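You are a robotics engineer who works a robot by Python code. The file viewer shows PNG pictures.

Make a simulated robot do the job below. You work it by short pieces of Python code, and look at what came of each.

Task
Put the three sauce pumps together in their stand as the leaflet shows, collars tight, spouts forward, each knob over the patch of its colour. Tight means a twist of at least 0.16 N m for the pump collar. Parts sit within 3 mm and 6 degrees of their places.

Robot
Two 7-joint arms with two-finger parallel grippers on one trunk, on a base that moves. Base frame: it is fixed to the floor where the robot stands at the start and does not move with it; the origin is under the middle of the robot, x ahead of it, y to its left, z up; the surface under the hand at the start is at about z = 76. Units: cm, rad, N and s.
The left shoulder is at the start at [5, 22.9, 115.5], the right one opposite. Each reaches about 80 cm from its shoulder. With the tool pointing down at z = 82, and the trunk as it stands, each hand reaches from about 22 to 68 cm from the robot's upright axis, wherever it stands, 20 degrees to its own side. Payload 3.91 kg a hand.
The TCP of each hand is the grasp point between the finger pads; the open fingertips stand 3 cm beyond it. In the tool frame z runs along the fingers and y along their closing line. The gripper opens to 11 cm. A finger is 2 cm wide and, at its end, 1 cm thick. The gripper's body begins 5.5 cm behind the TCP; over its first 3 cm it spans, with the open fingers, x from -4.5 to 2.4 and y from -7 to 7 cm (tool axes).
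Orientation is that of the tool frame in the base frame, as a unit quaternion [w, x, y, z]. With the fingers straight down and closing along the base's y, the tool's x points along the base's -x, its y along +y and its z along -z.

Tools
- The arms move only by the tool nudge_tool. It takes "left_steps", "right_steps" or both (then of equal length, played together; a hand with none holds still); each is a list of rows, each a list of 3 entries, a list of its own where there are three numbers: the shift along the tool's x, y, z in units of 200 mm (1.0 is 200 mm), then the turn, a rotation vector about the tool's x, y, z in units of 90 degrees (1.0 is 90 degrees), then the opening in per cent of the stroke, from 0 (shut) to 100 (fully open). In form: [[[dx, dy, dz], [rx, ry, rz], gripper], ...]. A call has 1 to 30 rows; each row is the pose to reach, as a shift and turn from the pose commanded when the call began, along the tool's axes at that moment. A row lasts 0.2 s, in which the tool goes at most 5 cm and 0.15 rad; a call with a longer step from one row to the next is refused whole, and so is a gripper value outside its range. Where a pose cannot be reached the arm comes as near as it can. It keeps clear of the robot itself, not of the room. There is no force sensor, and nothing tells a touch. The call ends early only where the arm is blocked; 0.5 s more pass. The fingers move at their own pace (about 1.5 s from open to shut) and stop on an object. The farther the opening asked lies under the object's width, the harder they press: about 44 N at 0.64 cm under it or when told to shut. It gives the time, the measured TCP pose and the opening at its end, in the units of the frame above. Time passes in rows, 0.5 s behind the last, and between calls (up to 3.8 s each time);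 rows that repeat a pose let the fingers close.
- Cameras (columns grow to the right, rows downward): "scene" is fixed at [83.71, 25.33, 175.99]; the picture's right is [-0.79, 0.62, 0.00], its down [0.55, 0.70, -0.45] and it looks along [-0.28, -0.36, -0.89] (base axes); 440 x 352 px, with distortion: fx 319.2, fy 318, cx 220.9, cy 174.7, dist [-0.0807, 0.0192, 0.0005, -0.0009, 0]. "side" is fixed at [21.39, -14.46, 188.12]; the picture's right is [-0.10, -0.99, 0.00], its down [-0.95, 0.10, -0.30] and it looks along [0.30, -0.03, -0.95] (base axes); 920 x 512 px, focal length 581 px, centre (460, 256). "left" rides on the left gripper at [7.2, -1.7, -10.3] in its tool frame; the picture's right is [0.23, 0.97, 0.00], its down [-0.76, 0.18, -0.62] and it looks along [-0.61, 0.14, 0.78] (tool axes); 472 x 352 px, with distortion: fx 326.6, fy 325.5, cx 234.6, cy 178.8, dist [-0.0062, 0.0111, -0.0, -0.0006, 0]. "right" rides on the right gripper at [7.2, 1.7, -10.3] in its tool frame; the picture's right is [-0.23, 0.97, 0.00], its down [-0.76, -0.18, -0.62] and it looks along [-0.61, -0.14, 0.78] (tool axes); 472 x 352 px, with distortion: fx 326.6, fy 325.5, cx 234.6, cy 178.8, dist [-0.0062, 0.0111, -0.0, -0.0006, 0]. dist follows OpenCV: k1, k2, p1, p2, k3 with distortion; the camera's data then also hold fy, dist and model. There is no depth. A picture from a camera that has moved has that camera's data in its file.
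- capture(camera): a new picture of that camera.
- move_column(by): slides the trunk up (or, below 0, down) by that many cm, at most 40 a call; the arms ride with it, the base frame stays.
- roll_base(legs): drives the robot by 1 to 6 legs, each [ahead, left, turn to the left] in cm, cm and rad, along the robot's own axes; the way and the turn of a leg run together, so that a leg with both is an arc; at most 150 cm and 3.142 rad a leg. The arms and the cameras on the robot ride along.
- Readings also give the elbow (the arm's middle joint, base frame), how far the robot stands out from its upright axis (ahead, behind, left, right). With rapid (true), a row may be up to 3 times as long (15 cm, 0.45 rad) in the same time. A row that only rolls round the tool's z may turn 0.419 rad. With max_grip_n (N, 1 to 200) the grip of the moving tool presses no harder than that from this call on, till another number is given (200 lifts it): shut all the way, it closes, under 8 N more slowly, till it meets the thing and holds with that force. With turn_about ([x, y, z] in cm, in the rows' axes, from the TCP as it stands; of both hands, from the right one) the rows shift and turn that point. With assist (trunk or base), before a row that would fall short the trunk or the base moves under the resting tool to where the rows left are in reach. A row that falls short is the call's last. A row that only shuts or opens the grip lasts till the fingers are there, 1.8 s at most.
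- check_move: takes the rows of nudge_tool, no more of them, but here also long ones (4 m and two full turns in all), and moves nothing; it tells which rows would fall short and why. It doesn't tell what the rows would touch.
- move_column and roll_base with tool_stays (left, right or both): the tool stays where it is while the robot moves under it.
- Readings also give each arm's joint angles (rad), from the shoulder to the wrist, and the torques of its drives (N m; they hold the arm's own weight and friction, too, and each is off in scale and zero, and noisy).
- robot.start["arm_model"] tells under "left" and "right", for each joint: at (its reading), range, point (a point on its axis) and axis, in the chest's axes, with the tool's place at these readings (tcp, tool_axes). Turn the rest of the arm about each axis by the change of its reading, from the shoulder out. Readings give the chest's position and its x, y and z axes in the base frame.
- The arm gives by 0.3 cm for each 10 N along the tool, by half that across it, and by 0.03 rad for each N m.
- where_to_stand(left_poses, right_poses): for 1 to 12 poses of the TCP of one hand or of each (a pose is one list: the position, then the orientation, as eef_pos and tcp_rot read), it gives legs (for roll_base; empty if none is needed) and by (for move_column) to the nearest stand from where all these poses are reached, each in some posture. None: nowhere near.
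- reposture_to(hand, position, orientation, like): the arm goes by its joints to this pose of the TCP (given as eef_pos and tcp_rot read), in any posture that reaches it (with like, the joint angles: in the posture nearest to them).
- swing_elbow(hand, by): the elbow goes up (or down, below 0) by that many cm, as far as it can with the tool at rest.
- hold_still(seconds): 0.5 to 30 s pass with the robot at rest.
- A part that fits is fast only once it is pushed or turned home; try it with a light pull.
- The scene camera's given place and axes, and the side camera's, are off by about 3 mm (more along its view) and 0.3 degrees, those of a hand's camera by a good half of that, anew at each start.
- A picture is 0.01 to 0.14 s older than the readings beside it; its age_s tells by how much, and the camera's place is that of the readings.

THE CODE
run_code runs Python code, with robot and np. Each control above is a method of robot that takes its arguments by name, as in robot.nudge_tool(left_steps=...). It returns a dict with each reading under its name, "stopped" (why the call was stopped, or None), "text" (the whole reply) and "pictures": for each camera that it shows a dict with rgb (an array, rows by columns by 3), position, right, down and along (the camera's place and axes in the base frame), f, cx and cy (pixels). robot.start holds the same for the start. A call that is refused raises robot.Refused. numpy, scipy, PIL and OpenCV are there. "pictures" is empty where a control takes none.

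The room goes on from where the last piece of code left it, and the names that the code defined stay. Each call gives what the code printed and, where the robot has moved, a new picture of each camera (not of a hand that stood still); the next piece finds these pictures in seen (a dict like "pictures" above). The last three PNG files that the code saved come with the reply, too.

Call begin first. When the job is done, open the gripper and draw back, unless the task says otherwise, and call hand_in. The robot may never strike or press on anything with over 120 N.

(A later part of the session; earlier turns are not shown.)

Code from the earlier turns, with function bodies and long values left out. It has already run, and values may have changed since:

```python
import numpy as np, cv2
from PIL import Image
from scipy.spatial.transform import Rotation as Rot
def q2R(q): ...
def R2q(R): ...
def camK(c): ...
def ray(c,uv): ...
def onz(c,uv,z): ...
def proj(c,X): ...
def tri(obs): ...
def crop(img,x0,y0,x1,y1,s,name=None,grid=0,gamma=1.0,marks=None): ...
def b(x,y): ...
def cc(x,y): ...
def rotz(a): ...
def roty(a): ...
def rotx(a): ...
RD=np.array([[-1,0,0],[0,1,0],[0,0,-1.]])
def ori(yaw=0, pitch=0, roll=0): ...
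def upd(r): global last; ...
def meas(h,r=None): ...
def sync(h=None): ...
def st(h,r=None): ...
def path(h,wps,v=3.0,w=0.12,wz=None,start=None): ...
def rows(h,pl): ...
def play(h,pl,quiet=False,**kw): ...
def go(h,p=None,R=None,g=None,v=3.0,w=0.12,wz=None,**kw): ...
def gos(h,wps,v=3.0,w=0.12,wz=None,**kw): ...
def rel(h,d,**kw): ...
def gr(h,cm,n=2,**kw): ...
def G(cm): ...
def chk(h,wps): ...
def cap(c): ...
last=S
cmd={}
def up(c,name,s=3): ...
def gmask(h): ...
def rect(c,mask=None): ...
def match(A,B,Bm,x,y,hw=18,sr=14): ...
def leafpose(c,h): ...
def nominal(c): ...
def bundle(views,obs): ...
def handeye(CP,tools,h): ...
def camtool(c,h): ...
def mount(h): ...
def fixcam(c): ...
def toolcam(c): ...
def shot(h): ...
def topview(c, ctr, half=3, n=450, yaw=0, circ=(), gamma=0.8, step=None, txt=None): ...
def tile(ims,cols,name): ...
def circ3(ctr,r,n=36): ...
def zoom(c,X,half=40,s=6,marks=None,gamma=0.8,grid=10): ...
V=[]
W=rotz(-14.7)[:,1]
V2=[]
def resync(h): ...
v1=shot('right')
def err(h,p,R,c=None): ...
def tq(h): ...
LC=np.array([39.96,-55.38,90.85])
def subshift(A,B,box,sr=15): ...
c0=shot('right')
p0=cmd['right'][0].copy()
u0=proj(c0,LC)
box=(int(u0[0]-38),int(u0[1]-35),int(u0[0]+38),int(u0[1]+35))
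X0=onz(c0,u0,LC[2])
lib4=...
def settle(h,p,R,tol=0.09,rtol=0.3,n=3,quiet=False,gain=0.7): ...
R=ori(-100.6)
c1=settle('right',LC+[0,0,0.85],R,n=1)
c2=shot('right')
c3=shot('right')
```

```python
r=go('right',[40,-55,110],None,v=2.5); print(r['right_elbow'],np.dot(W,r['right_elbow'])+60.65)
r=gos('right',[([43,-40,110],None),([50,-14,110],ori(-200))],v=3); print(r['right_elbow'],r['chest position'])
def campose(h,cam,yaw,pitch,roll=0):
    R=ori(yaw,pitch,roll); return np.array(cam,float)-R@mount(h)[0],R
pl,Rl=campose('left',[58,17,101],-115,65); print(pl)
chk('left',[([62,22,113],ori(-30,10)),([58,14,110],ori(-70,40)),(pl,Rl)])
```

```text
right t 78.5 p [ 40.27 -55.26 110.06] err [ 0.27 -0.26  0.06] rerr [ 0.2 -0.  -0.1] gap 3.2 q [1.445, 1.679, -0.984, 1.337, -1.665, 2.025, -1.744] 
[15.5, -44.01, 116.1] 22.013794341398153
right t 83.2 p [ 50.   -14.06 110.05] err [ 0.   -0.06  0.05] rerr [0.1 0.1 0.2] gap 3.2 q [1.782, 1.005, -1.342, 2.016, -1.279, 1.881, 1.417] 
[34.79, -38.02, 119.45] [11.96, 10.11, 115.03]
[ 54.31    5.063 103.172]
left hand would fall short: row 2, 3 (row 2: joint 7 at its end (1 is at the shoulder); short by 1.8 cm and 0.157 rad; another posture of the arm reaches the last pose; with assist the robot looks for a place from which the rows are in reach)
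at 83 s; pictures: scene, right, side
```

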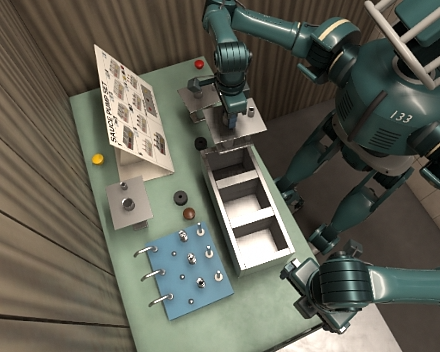

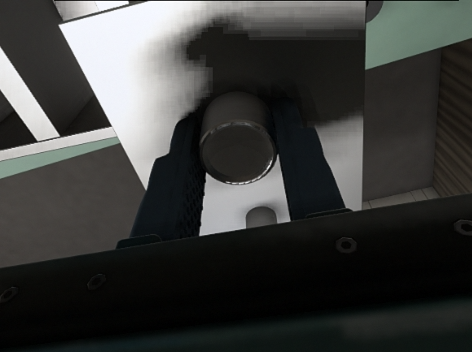

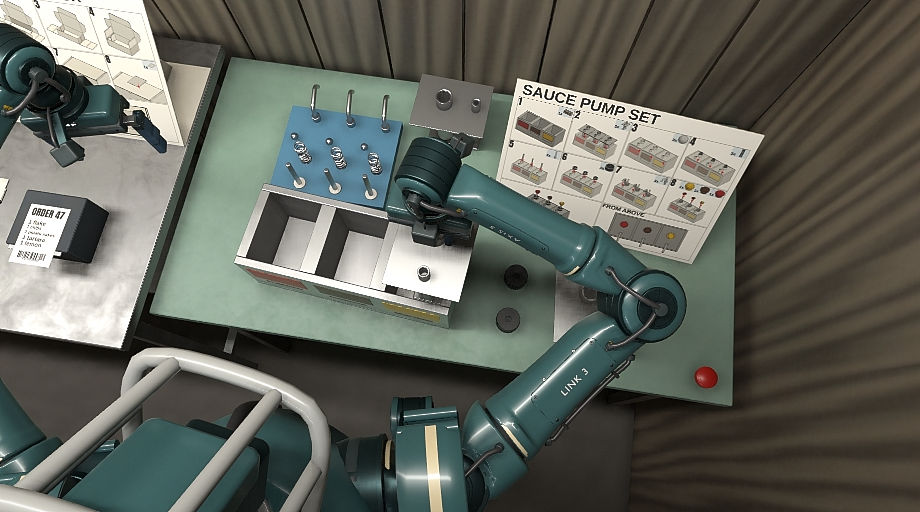

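```python
lib5=r'''
AM=robot.start['arm_model']
def fk(h,q,chest=None):
    m=AM[h]; R=np.eye(3); t=np.zeros(3); P_=[];A_=[]
    for i in range(7):
        a=np.array(m['axis'][i],float); a/=np.linalg.norm(a); p=np.array(m['point'][i],float)
        P_.append(R@p+t); A_.append(R@a)
        Ri=Rot.from_rotvec(a*(q[i]-m['at'][i])).as_matrix()
        t=t+R@(p-Ri@p); R=R@Ri
    cp,cR=chest or chestnow()
    u,s,vt=np.linalg.svd(np.array(m['tool_axes']).T)
    return cp+cR@(R@np.array(m['tcp'])+t), cR@R@(u@vt), np.array(P_)@cR.T+cp, np.array(A_)@cR.T
def chestnow(): return np.array(last['chest position'],float), np.array(last['chest axes'],float).T
def jac(h,q,chest=None):
    p,R,P_,A_=fk(h,q,chest); return np.vstack([np.cross(A_,p-P_).T,A_.T])
def ik(h,p,R,q0,chest=None,it=60,pull=0.0):
    q=np.array(q0,float); rg=np.array(AM[h]['range']); Wt=np.array([1,1,1,20,20,20.])
    for i in range(it):
        pp,RR,P_,A_=fk(h,q,chest); e=np.r_[np.array(p)-pp,Rot.from_matrix(R@RR.T).as_rotvec()]*Wt
        if np.linalg.norm(e)<0.02: break
        J=np.vstack([np.cross(A_,pp-P_).T,A_.T])*Wt[:,None]
        dq=J.T@np.linalg.solve(J@J.T+0.5*np.eye(6),e)
        blk=((q<=rg[:,0]+0.0301)&(dq<0))|((q>=rg[:,1]-0.0301)&(dq>0))
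        if blk.any():
            J[:,blk]=0; dq=J.T@np.linalg.solve(J@J.T+0.5*np.eye(6),e)
        dq*=min(1,0.3/np.abs(dq).max()); q=np.clip(q+dq,rg[:,0]+0.03,rg[:,1]-0.03)
    return q,float(np.linalg.norm(e))
def sim(h,wps,chest=None,q0=None,start=None,verbose=True):
    q=np.array(last[h+'_joint angles'] if q0 is None else q0); st_=start or cmd[h]; out=[]
    for wp in wps:
        worst=0
        for p,R,g in path(h,[wp],5,0.3,start=st_):
            q,e=ik(h,p,R,q,chest); worst=max(worst,e)
        st_=(p,R); P_=fk(h,q,chest)[2]
        if verbose: print('q',q.round(2),'worst',round(worst,2),'elbow',P_[3].round(1),'wrist',P_[5].round(1))
        out.append((q,worst,P_))
    return out
def lookpose(h,cam,target,roll_up,px=(236,110)):
    # tool pose with the camera at cam, target at pixel px, and the picture's 'up' nearest to roll_up
    mp,mR=mount(h); v=mR@np.array([(px[0]-234.6)/326,(px[1]-178.8)/326,1]); v/=np.linalg.norm(v)
    d=np.array(target,float)-cam; d/=np.linalg.norm(d)
    R=Rot.align_vectors([d,np.array(roll_up,float)],[v,[1,0,0]],weights=[1e6,1])[0].as_matrix()
    return np.array(cam,float)-R@mp,R
'''
open('lib5.py','w').write(lib5); exec(lib5)
for h in ('left','right'): print(fk(h,last[h+'_joint angles'])[0],meas(h)[0])
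pl,Rl=lookpose('left',np.array([54,16,102.]),[50,-14,103],[-1,0.3,0],px=(236,80)); print(pl,Rl[:,2])
sim('left',[([62,22,113],ori(-10,10)),(pl+[0,5,6],Rl),(pl,Rl)])
pl,Rl=lookpose('left',np.array([48,16,102.]),[50,-14,103],[-1,0.3,0],px=(236,80)); print(pl,Rl[:,2])
sim('left',[([62,22,113],ori(-10,10)),(pl+[0,5,6],Rl),(pl,Rl)])
chk('left',[([62,22,113],ori(-10,10)),(pl+[0,5,6],Rl),(pl,Rl)])
```

```text
[ 66.846  31.091 113.616] [ 67.02  31.12 113.6 ]
[ 50.009 -13.883 110.043] [ 50.   -14.06 110.05]
[ 55.326   3.392 101.669] [-0.476 -0.87   0.127]
q [ 1.87  0.53 -1.45  1.56 -1.45  1.73 -2.27] worst 0.0 elbow [ 43.4  47.  123.4] wrist [ 58.7  22.6 131.7]
q [ 0.99  0.42 -0.96  1.41 -0.52  1.29 -2.96] worst 0.01 elbow [ 41.8  44.1 100.1] wrist [ 64.4  24.9 105.3]
q [ 0.81  0.19 -0.79  1.26 -0.81  1.38 -2.97] worst 0.01 elbow [40.3 37.4 95. ] wrist [64.4 19.9 99.3]
[ 51.788   3.903 101.65 ] [-0.294 -0.947  0.129]
q [ 1.87  0.53 -1.45  1.56 -1.45  1.73 -2.27] worst 0.0 elbow [ 43.4  47.  123.4] wrist [ 58.7  22.6 131.7]
q [ 0.85  0.58 -0.93  1.76 -0.58  0.96 -2.91] worst 0.02 elbow [37.9 48.8 98.4] wrist [ 57.4  26.9 105.2]
q [ 0.73  0.4  -0.92  1.63 -0.74  0.98 -2.97] worst 0.0 elbow [37.3 43.8 94.2] wrist [57.4 21.9 99.2]
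every row is in reach
at 83 s; pictures: scene, side
```

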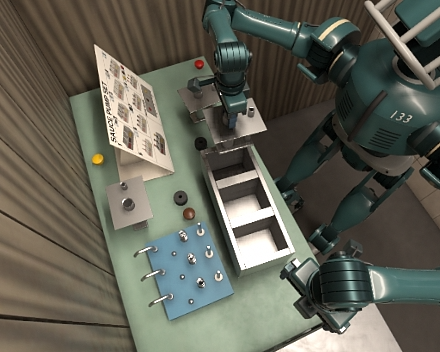

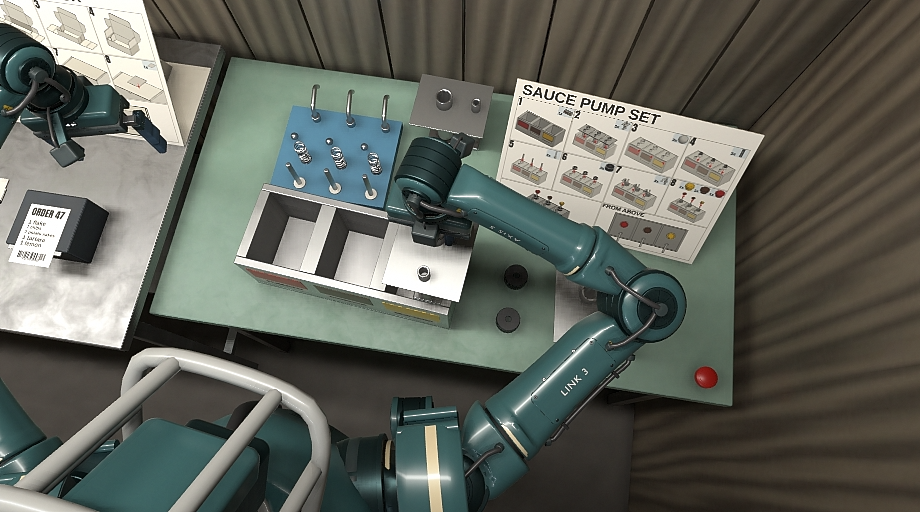

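```python
pl,Rl=lookpose('left',np.array([60,14,104.]),[50,-14,103],[1,-0.3,0],px=(236,70)); print(pl,Rl[:,2])
wps=[([60,25,113],ori(60)),([56,20,112],ori(150)),(pl+[0,4,5],Rl),(pl,Rl)]
sim('left',wps); chk('left',wps)
```

```text
[ 52.762   3.594 104.392] [-0.002 -0.993 -0.119]
q [ 1.91  0.57 -1.52  1.52 -1.29  1.82 -1.1 ] worst 0.0 elbow [ 42.5  48.2 124.1] wrist [ 60.  25. 132.]
q [ 2.02  0.51 -1.65  1.66 -1.17  1.68  0.63] worst 0.0 elbow [ 42.3  46.4 127. ] wrist [ 56.  20. 131.]
q [ 1.23  0.77 -1.28  1.99 -0.77  0.48  0.57] worst 0.01 elbow [ 39.5  53.1 107.8] wrist [ 52.8  26.5 111.7]
q [ 1.16  0.64 -1.35  1.92 -0.84  0.4   0.5 ] worst 0.0 elbow [ 40.9  50.  105. ] wrist [ 52.8  22.5 106.7]
every row is in reach
at 83 s; pictures: scene, side
```

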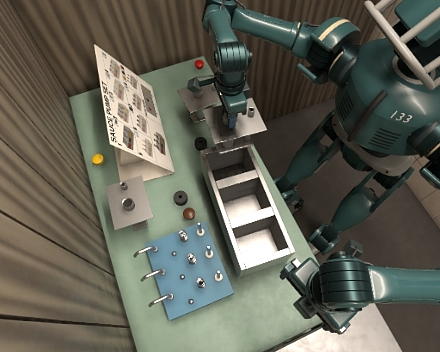

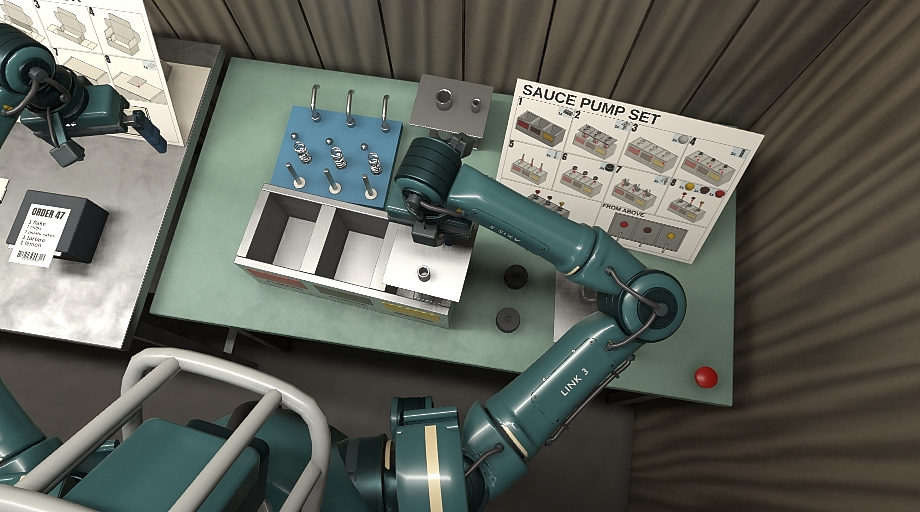

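```python
r=gos('left',wps[:3],v=4,w=0.14); print(r['left_elbow'])
r=gos('left',wps[3:],v=3); print(r['left_elbow'])
cl=shot('left')
def upright(c,s=2.5,gamma=0.8,marks=None):
    im=crop(c,0,0,472,280,s,gamma=gamma,marks=None if marks is None else proj(c,marks))
    if abs(c['right'][2])>abs(c['down'][2]): return np.ascontiguousarray(np.rot90(im,1 if c['right'][2]>0 else 3))
    return im if c['down'][2]<0 else np.ascontiguousarray(im[::-1,::-1])
Image.fromarray(upright(cl,3,0.6)).save('a.png')
```

```text
left t 90.2 p [ 52.87   7.41 109.48] err [ 0.11 -0.18  0.09] rerr [0.1 0.2 0. ] gap 11.0 q [1.286, 0.771, -1.335, 1.99, -0.707, 0.45, 0.525] 
[39.52, 53.23, 108.7]
left t 91.3 p [ 52.61   3.49 104.55] err [-0.15 -0.1   0.16] rerr [ 0.1  0.1 -0. ] gap 11.0 q [1.204, 0.649, -1.401, 1.93, -0.775, 0.365, 0.463] 
[41.22, 50.24, 105.77]
at 91 s; pictures: scene, left, side, a.png
```

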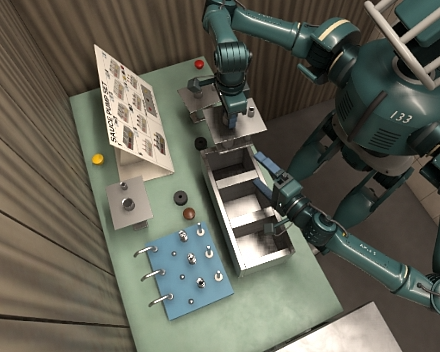

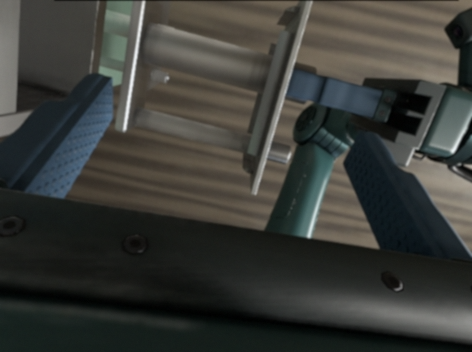

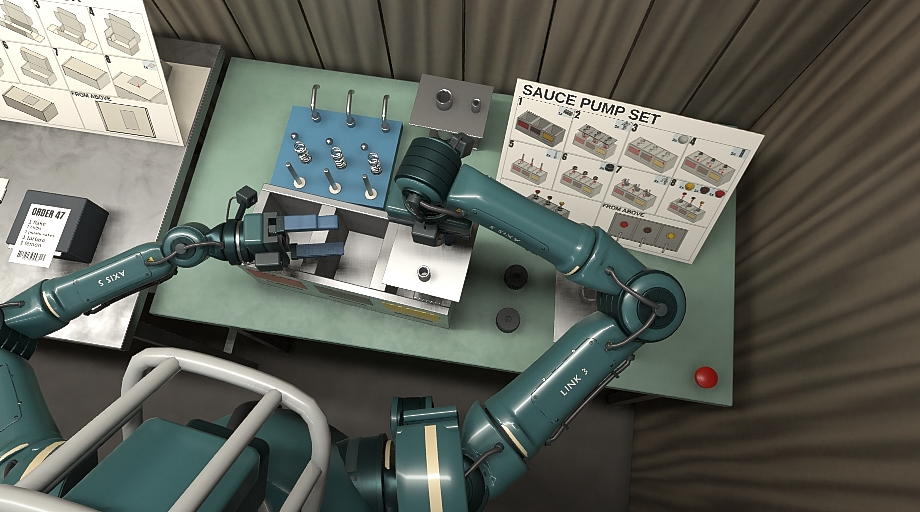

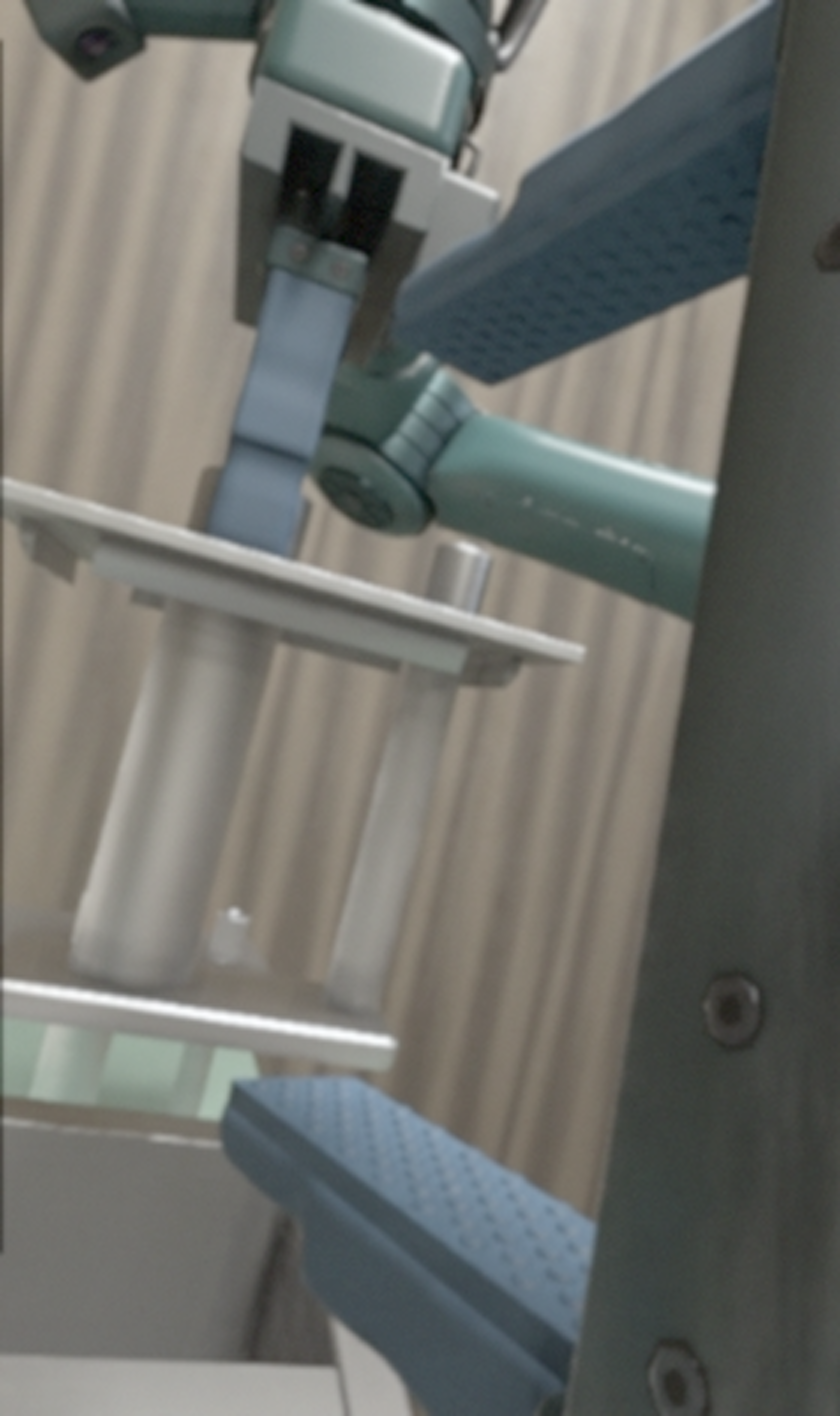

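```python
lib6=r'''
from scipy.ndimage import map_coordinates
from scipy.optimize import least_squares
def fmask(c):
    # pixels free of the hand's own fingers and body
    h=c['hand']; m=np.zeros((352,472),np.uint8)
    cv2.fillPoly(m,[np.array([(2,4),(469,4),(469,188),(2,260)] if h=='right' else [(2,4),(469,4),(469,255),(2,183)])],255)
    tc=toolcam(c); g=c.get('gap',11)/2
    for s in (-1,1):
        X=[[x,s*(g+y),z] for x in (-1.1,1.1) for y,z in ((-0.05,3.1),(1.15,3.1),(1.8,0.7),(-0.05,-5),(2.3,-5))]
        cv2.fillConvexPoly(m,cv2.convexHull(proj(tc,X).astype(np.int32)),0)
    return cv2.erode(m,np.ones((3,3),np.uint8))
def snap(c,X,Tn,sr=4,sign=0,mask=None,minval=4,chan=None):
    # X: points on an edge, Tn: points a little outward of it. Returns image points of the edge, normals, flags
    u=np.atleast_2d(proj(c,X)); n=np.atleast_2d(proj(c,Tn))-u
    t=np.gradient(u,axis=0); t/=np.linalg.norm(t,axis=1)[:,None]+1e-9
    nn=np.c_[-t[:,1],t[:,0]]; nn*=np.sign((nn*n).sum(1))[:,None]
    s=np.arange(-sr-1,sr+1.01,0.25); img=c['rgb'].astype(float)
    pr=0
    for k in (-1,0,1):
        Q=u[:,None,:]+s[None,:,None]*nn[:,None,:]+k*t[:,None,:]
        pr=pr+np.stack([map_coordinates(img[...,j],[Q[...,1],Q[...,0]],order=1,mode='nearest') for j in range(3)],-1)/3
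    d=pr[:,8:]-pr[:,:-8]; sm=s[4:-4]
    if chan is not None: g=d@np.array(chan,float)
    else: g=np.linalg.norm(d,axis=2)/1.73 if sign==0 else sign*d.mean(2)
    j=g.argmax(1); ok=(g.max(1)>minval)&(j>0)&(j<len(sm)-1); j=np.clip(j,1,len(sm)-2); i=np.arange(len(j))
    a,b,cc_=g[i,j-1],g[i,j],g[i,j+1]; off=sm[j]+0.25*np.clip(0.5*(a-cc_)/(a-2*b+cc_-1e-9),-1,1)
    e=u+off[:,None]*nn; H,Wd=img.shape[:2]
    for k in (-sr,0,sr):
        q=np.round(u+k*nn).astype(int); ins=(q[:,0]>=1)&(q[:,0]<Wd-1)&(q[:,1]>=3)&(q[:,1]<H-1); ok&=ins
        if mask is not None: ok&=mask[np.clip(q[:,1],0,H-1),np.clip(q[:,0],0,Wd-1)]>0
    ok&=((np.atleast_2d(X)-c['position'])@c['along'])>2
    return e,nn,ok
def fitedges(cams,model,x0,prior=None,srs=(5,3,2),camfree=0.04,verbose=True,masks=None):
    # model(x) -> list of (X,Tn,opts); each picture may shift by camfree cm
    x0=np.array(x0,float); nx=len(x0); x=np.r_[x0,np.zeros(3*len(cams))]
    masks=masks or [fmask(c) if 'hand' in c else None for c in cams]
    def cam(i,x):
        c=dict(cams[i]); c['position']=c['position']+x[nx+3*i:nx+3*i+3]; return c
    for sr in srs:
        M=model(x[:nx]); D=[[snap(cam(i,x),X,Tn,sr=sr,mask=masks[i],**{k:v for k,v in o.items() if k!='only'}) for X,Tn,o in M] for i in range(len(cams))]
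        for i in range(len(cams)):
            for k,(X,Tn,o) in enumerate(M):
                if 'only' in o: D[i][k][2][:]&=o['only'](cams[i],X,Tn)
        E=[[np.concatenate([d[k] for d in Di]) for k in range(3)] for Di in D]
        def f(x):
            Xa=np.vstack([m[0] for m in model(x[:nx])]); r=[]
            for i,(e,nn,ok) in enumerate(E):
                if ok.sum()>1: r.append(((proj(cam(i,x),Xa[ok])-e[ok])*nn[ok]).sum(1))
            r=np.concatenate(r); r=np.sign(r)*np.sqrt(np.log1p((r/0.5)**2))*0.5
            return np.r_[r,x[nx:]/camfree,((x[:nx]-x0)/prior if prior is not None else [])]
        s=least_squares(f,x,x_scale='jac',max_nfev=30); x=s.x
    if verbose: print('fit',x[:nx].round(3),'n',[int(e[2].sum()) for e in E],'med',np.median(abs(s.fun)).round(2),'shift',x[nx:].reshape(-1,3).round(2).tolist())
    return x[:nx],[cam(i,x) for i in range(len(cams))]
def seg(a,b,out,n=20,**o):
    t=np.linspace(0.06,0.94,n)[:,None]; X=np.array(a)*(1-t)+np.array(b)*t; return X,X+0.1*np.array(out),o
def ring(ctr,r,n=40,inward=False,**o):
    return circ3(ctr,r,n),circ3(ctr,r+(-0.05 if inward else 0.05),n),o
def overlay(c,M,s=2,box=(0,0,472,280),gamma=0.8):
    X=np.vstack([m[0] for m in M]); X=X[((X-c['position'])@c['along'])>2]
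    return crop(c,*box,s,gamma=gamma,marks=proj(c,X))
'''
open('lib6.py','w').write(lib6); exec(lib6)
def standmodel(x):
    cx,cy,z,yaw,a,b,pitch,A,B=x; Rz=rotz(yaw); o=np.array([cx,cy,z]); f,l=Rz[:,0],Rz[:,1]; M=[]
    for k in (-1,0,1):
        m=o+k*pitch*l
        M+=[seg(m+a*f-b*l,m+a*f+b*l,-f),seg(m-a*f-b*l,m-a*f+b*l,f),seg(m-a*f+b*l,m+a*f+b*l,-l),seg(m-a*f-b*l,m+a*f-b*l,l)]
    M+=[seg(o+A*f-B*l,o+A*f+B*l,f,40),seg(o-A*f-B*l,o-A*f+B*l,-f,40),seg(o-A*f-B*l,o+A*f-B*l,-l),seg(o-A*f+B*l,o+A*f+B*l,l)]
    return M
xs,cs=fitedges(V2[1:],standmodel,[55.7,1.05,89.9,-20.0,6.5,5.0,12.65,7.9,19.4])
tile([overlay(c,standmodel(xs)) for c in cs],2,'a.png')
def lidmodel(x):
    cx,cy,z,yaw,fr,bk,hw,zr,ro,sm=x; Rz=rotz(yaw); o=np.array([cx,cy,z]); f,l=Rz[:,0],Rz[:,1]
    M=[seg(o+fr*f-hw*l,o+fr*f+hw*l,f),seg(o-bk*f-hw*l,o-bk*f+hw*l,-f),seg(o-bk*f+hw*l,o+fr*f+hw*l,l),seg(o-bk*f-hw*l,o+fr*f-hw*l,-l)]
    far=lambda c,X,Tn:((Tn-X)[:,:2]*(X-c['position'])[:,:2]).sum(1)>-0.02
    near=lambda c,X,Tn:~far(c,X,Tn)
    M+=[ring([cx,cy,zr],ro,only=far),ring([cx,cy,z],ro,only=near)]
    s=o+sm*f
    M+=[ring([s[0],s[1],zr],0.9,only=far),ring(s,0.9,only=near)]
    return M
xl,cs=fitedges([V[2],V[3],v1],lidmodel,[39.96,-55.38,88.4,-100.6,8.9,5.8,5.85,90.85,1.6,6.2])
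tile([overlay(c,lidmodel(xl)) for c in cs],2,'b.png')
```

```text
fit [ 55.614   1.114  89.914 -19.93    6.594   5.023  12.78    7.823  19.557] n [59, 134, 200, 136, 150] med 0.21 shift [[0.03, -0.01, -0.02], [-0.01, 0.01, -0.01], [0.04, 0.05, 0.03], [-0.0, -0.01, -0.0], [-0.06, -0.04, 0.0]]
fit [  40.005  -55.346   88.476 -101.105    8.821    5.757    5.782   90.827    1.611    6.361] n [133, 123, 131] med 0.23 shift [[-0.01, -0.03, 0.03], [0.05, 0.02, -0.01], [-0.04, 0.01, -0.02]]
at 91 s; pictures: a.png, b.png
```

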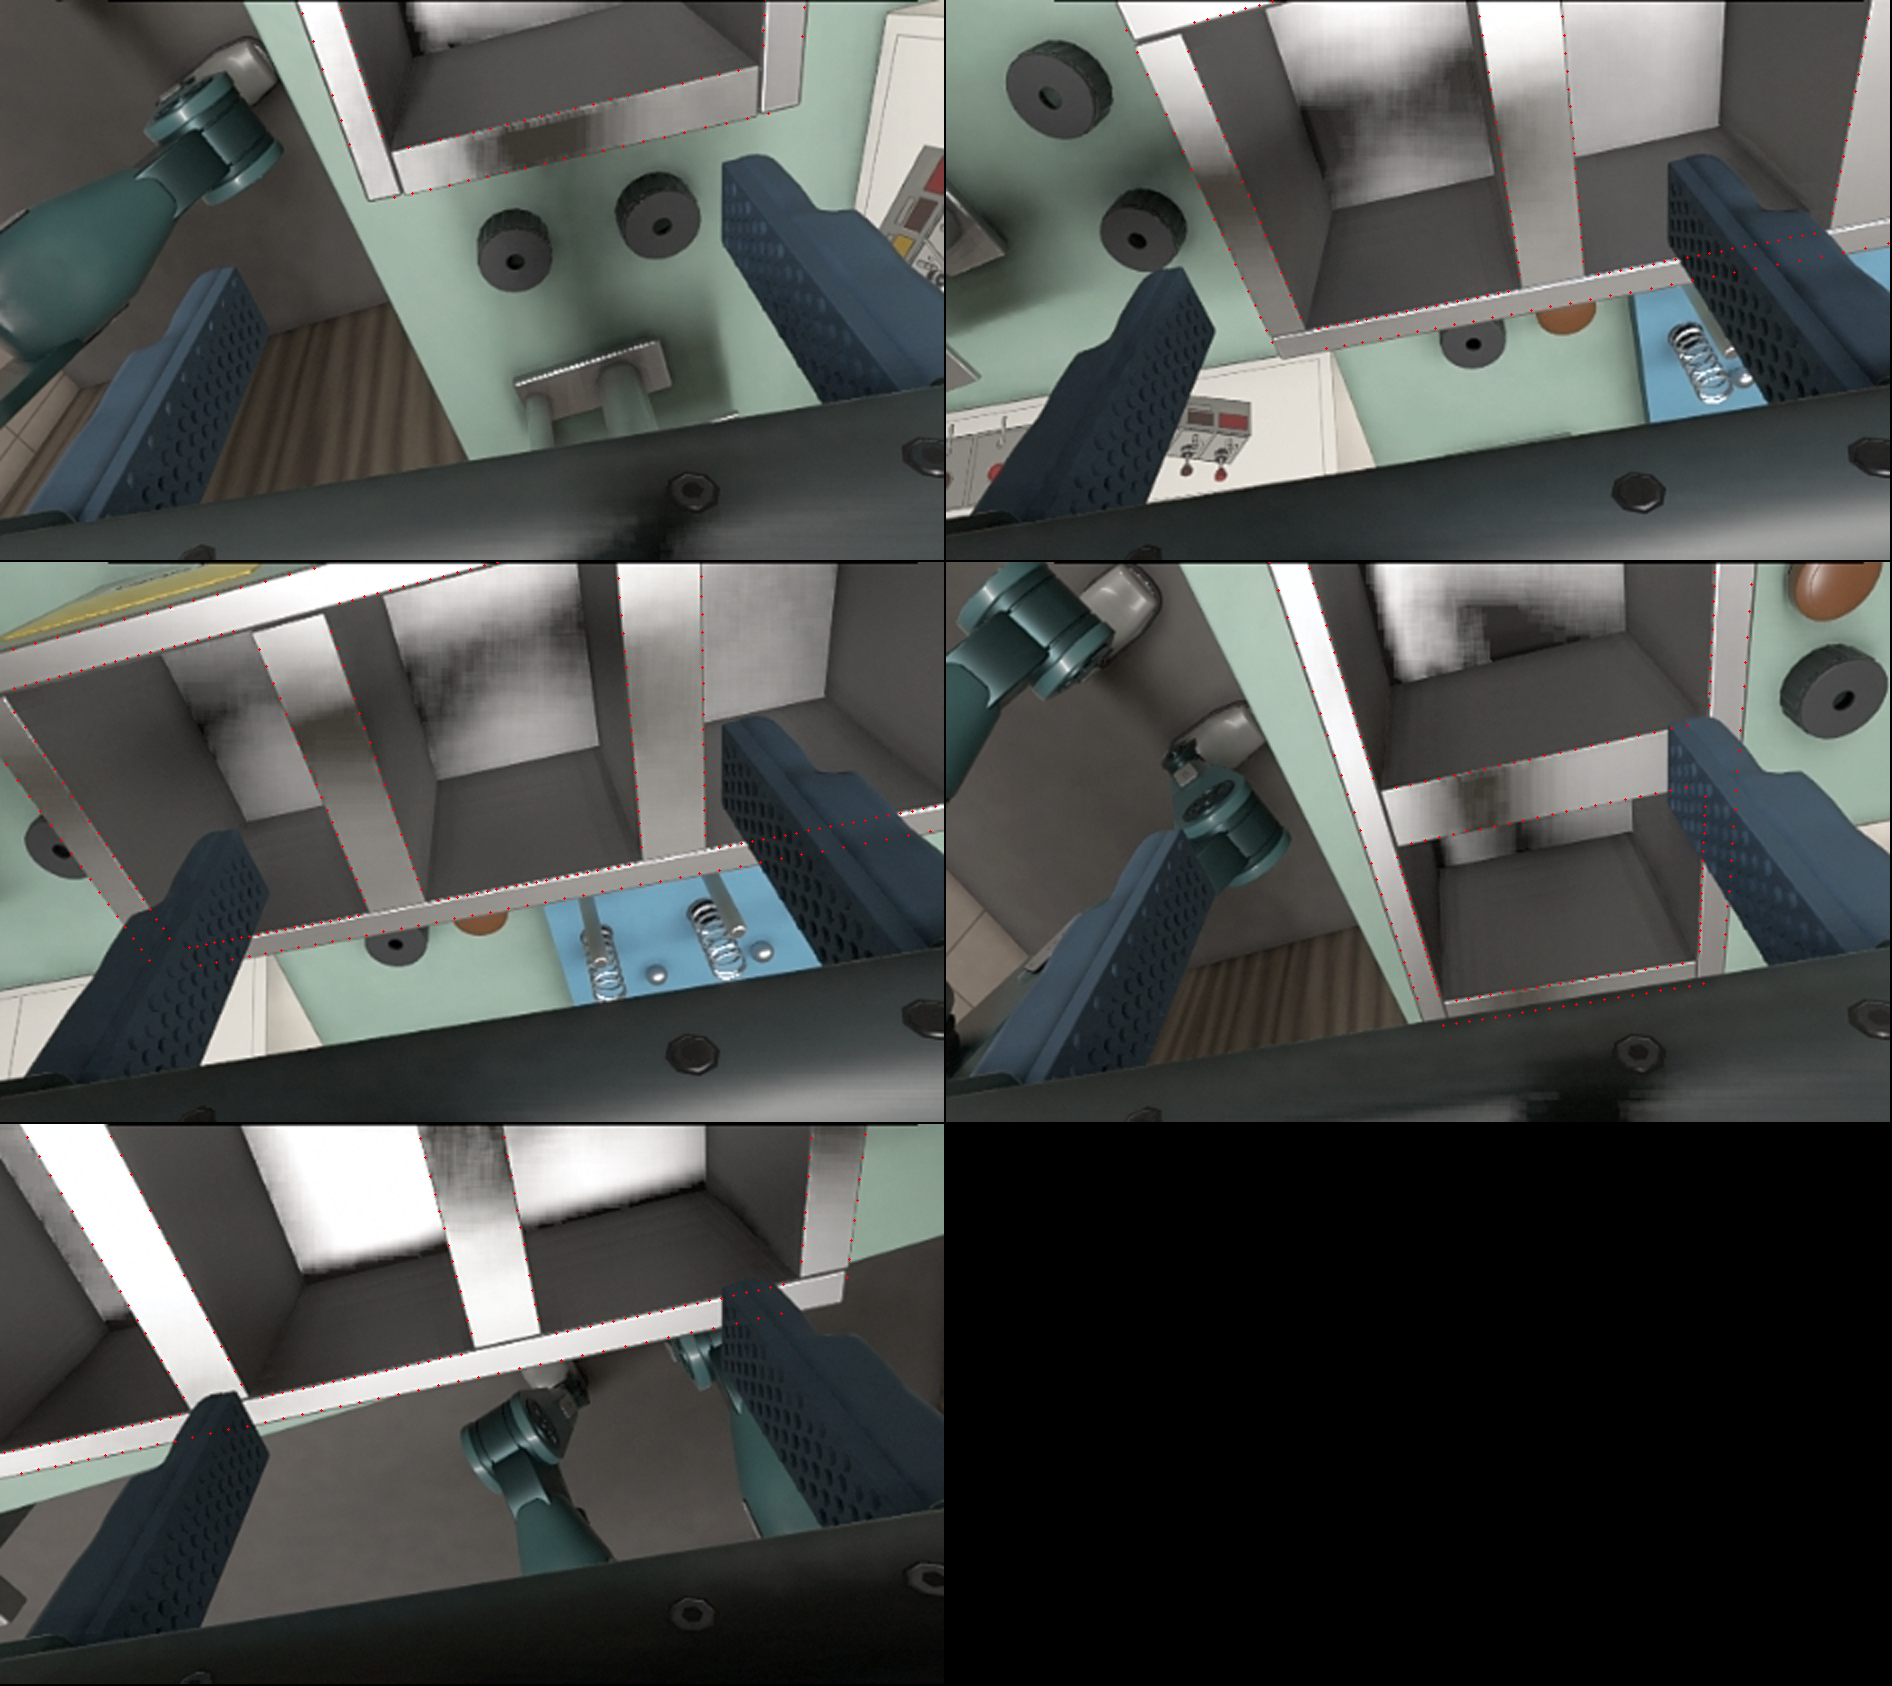

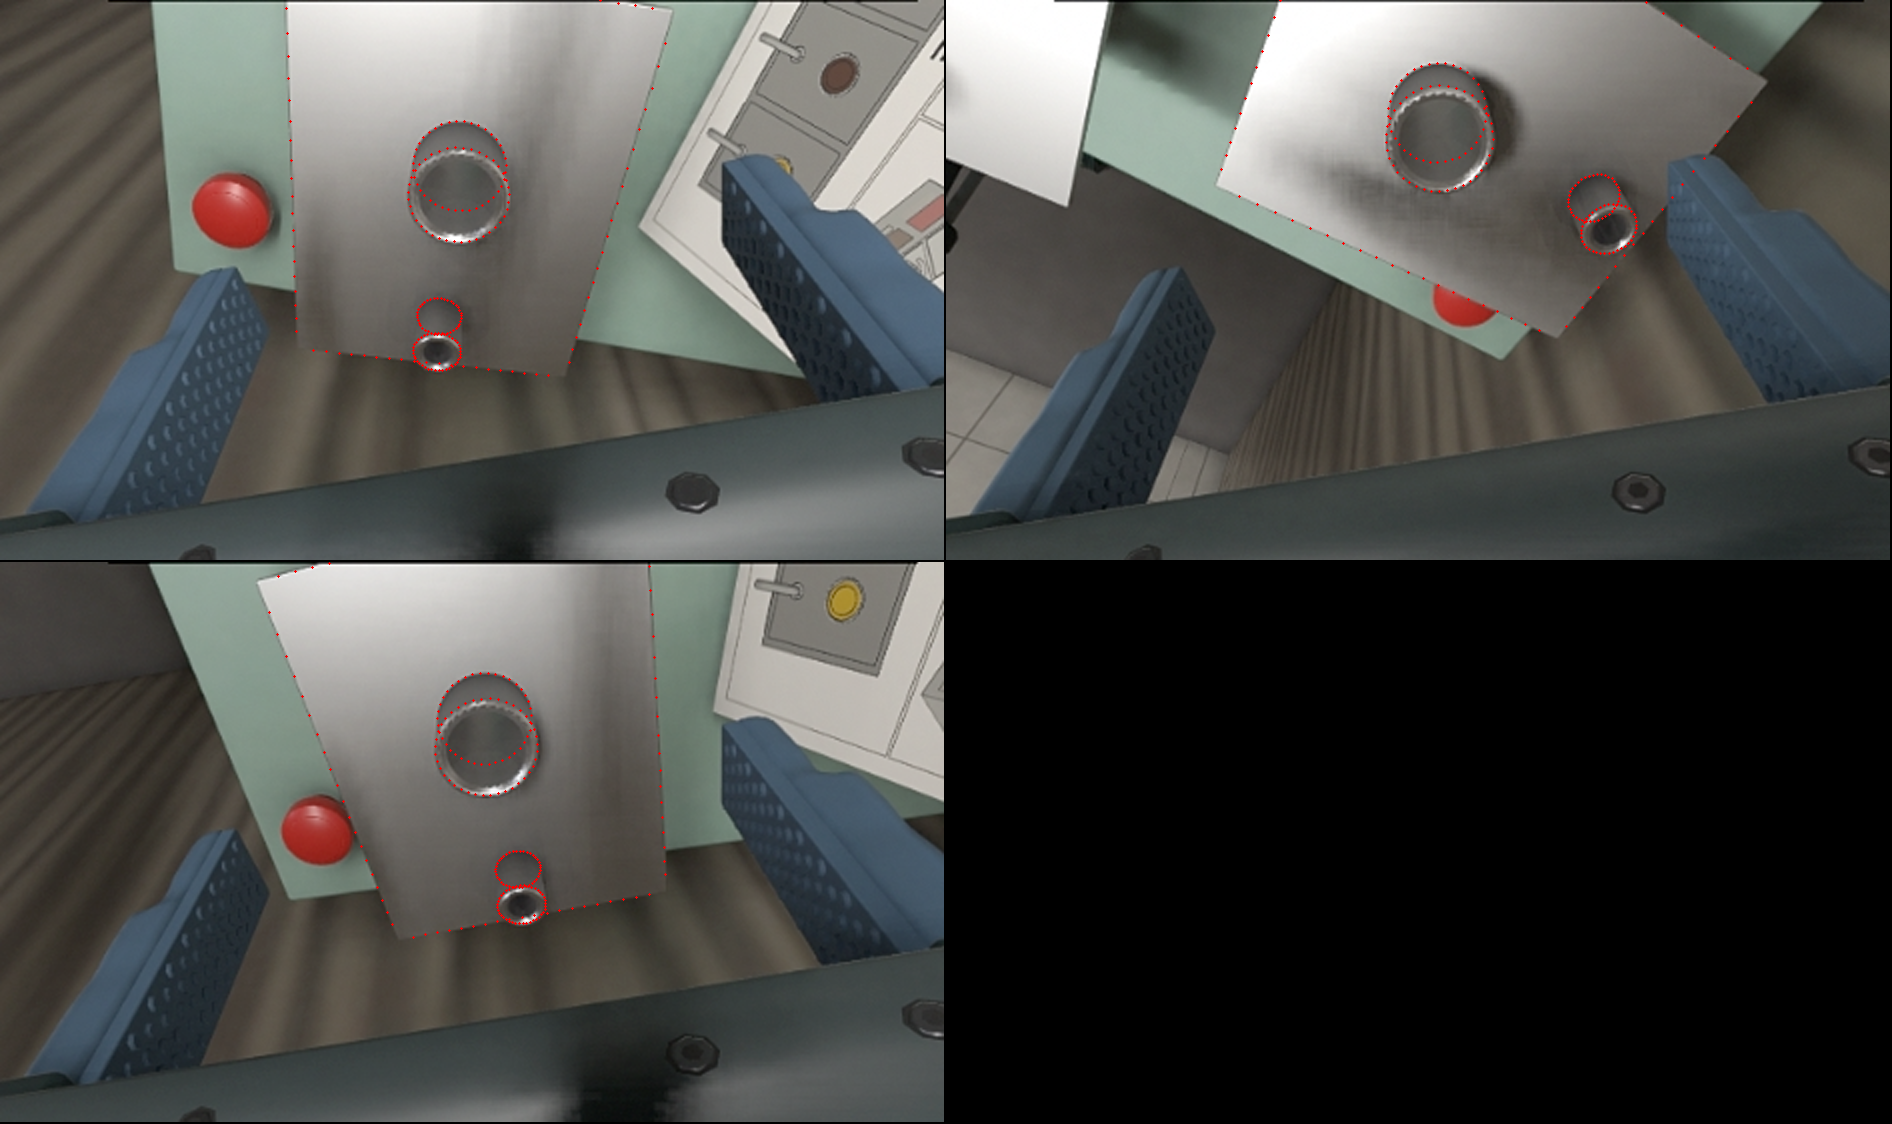

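```python
LIDP=xl[4:].copy(); LIDP[3]-=xl[2]
def xform(M,p,R): return [(X@R.T+p,Tn@R.T+p,o) for X,Tn,o in M]
def lid0():
    return lidmodel([0,0,0,0,*LIDP])
def fitlid(cams,p,R,free=(0.3,0.3,0.15,0.5,0.5,3),parts=None,**kw):
    L=lid0(); L=[L[i] for i in parts] if parts else L
    pose=lambda x:(np.array(p)+x[:3],Rot.from_rotvec(np.radians(x[3:6])).as_matrix()@R)
    x,cs=fitedges(cams,lambda x:xform(L,*pose(x)),np.zeros(6),prior=np.array(free)*3,**kw)
    return (*pose(x),cs,xform(L,*pose(x)))
def wellpose(k):   # k=+1 left, 0 middle, -1 right; origin at the neck's foot, x to the small port
    Rz=rotz(xs[3]); return np.array([xs[0],xs[1],xs[2]+0.3])+k*xs[6]*Rz[:,1]+1.53*Rz[:,0], rotz(xs[3]+180)
def inhand(c,p,R): return c['R'].T@(p-c['P']), c['R'].T@R
def toolfor(ih,p,R):
    Rt=R@ih[1].T; return p-Rt@ih[0],Rt
c=shot('right')
p,R,cs,M=fitlid([c],c['P']+c['R']@[0,0,3.3],c['R']@RD.T,free=(0.3,0.3,0.1,0.4,0.7,3),parts=[1,2,3,4,5],camfree=0.001)
ih=inhand(c,p,R); print(ih[0],Rot.from_matrix(ih[1]@RD).as_rotvec(degrees=True))
tile([overlay(c,M),upright(cl,2,0.6,marks=np.vstack([m[0] for m in M]))],2,'a.png')
pt,Rt=toolfor(ih,*wellpose(-1)); print(pt,Rot.from_matrix(Rt@RD.T).as_euler('zyx',degrees=True))
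```

```text
fit [-0.005  0.044  0.027 -0.321 -0.238 -0.378] n [51] med 0.18 shift [[0.0, -0.0, -0.0]]
[-0.019 -0.04   3.273] [-0.221  0.333  0.378]
[ 52.715 -11.484  93.487] [160.447   0.239   0.32 ]
at 91 s; pictures: a.png
```

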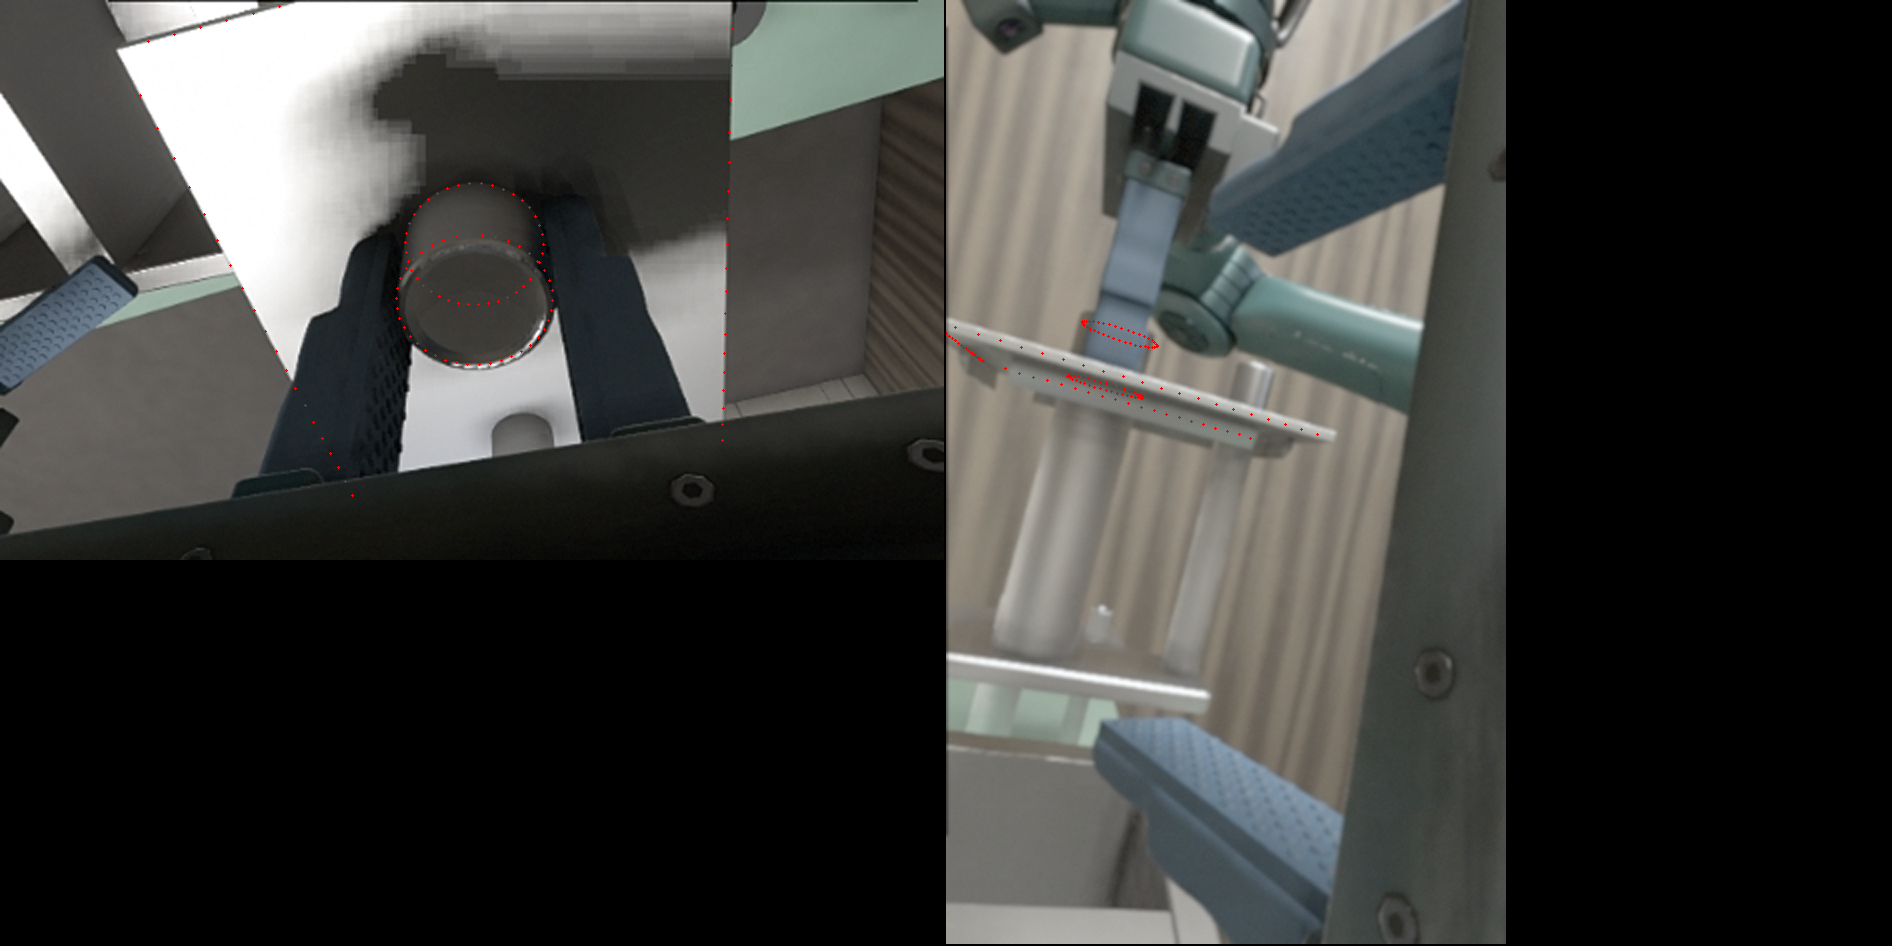

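```python
pl,Rl=lookpose('left',np.array([64,19,102.]),[53,-11,92],[1,-0.3,0],px=(236,70)); print(pl,Rl[:,2])
r=go('left',pl+[0,0,1],Rl); print(r['left_elbow'])
go('right',pt+[0,0,15],Rt)
c=settle('right',pt+[0,0,14],Rt)
go('right',pt+[0,0,9],Rt,v=1.5); print(tq('right'))
go('right',pt+[0,0,1.6],Rt,v=2)
c=settle('right',pt+[0,0,1.5],Rt); print(tq('right'))
cl=shot('left')
tile([overlay(c,standmodel(xs)+xform(lid0(),c['P']+c['R']@ih[0],c['R']@ih[1])),upright(cl,2,0.6)],2,'a.png')
```

```text
[56.798  8.953 99.17 ] [ 0.011 -0.929 -0.369]
left t 92.9 p [ 56.61   8.44 100.31] err [-0.19 -0.51  0.14] rerr [ 0.1  0.  -0.1] gap 11.0 q [1.332, 0.719, -1.508, 1.812, -0.86, 0.562, 0.471] 
[40.89, 52.19, 109.23]
right t 94.3 p [ 52.65 -11.61 108.78] err [-0.06 -0.13  0.29] rerr [ 0.1 -0.1 -0.3] gap 3.2 q [1.751, 0.908, -1.367, 1.934, -1.33, 1.847, 1.419] 
settle 3 err [ 0.07  0.03 -0.1 ] [-0.03 -0.13  0.32]
right t 97.6 p [ 52.91 -11.61 102.6 ] err [ 0.2  -0.13  0.11] rerr [-0.1  0.3  0.2] gap 3.2 q [1.634, 0.934, -1.435, 1.991, -1.45, 1.726, 1.407] 
[12.34, -0.53, 10.48, -0.62, 0.21, -0.07, 0.1]
right t 99.0 p [ 52.82 -11.38  94.99] err [ 0.11  0.1  -0.1 ] rerr [-0.1  0.3  0.2] gap 3.2 q [1.511, 0.946, -1.538, 2.012, -1.599, 1.574, 1.403] 
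settle 2 err [ 0.01 -0.05  0.04] [-0.01  0.02 -0.03]
[12.46, 0.84, 10.46, 0.22, 0.2, -0.08, 0.04]
at 100 s; pictures: scene, right, left, side, a.png
```

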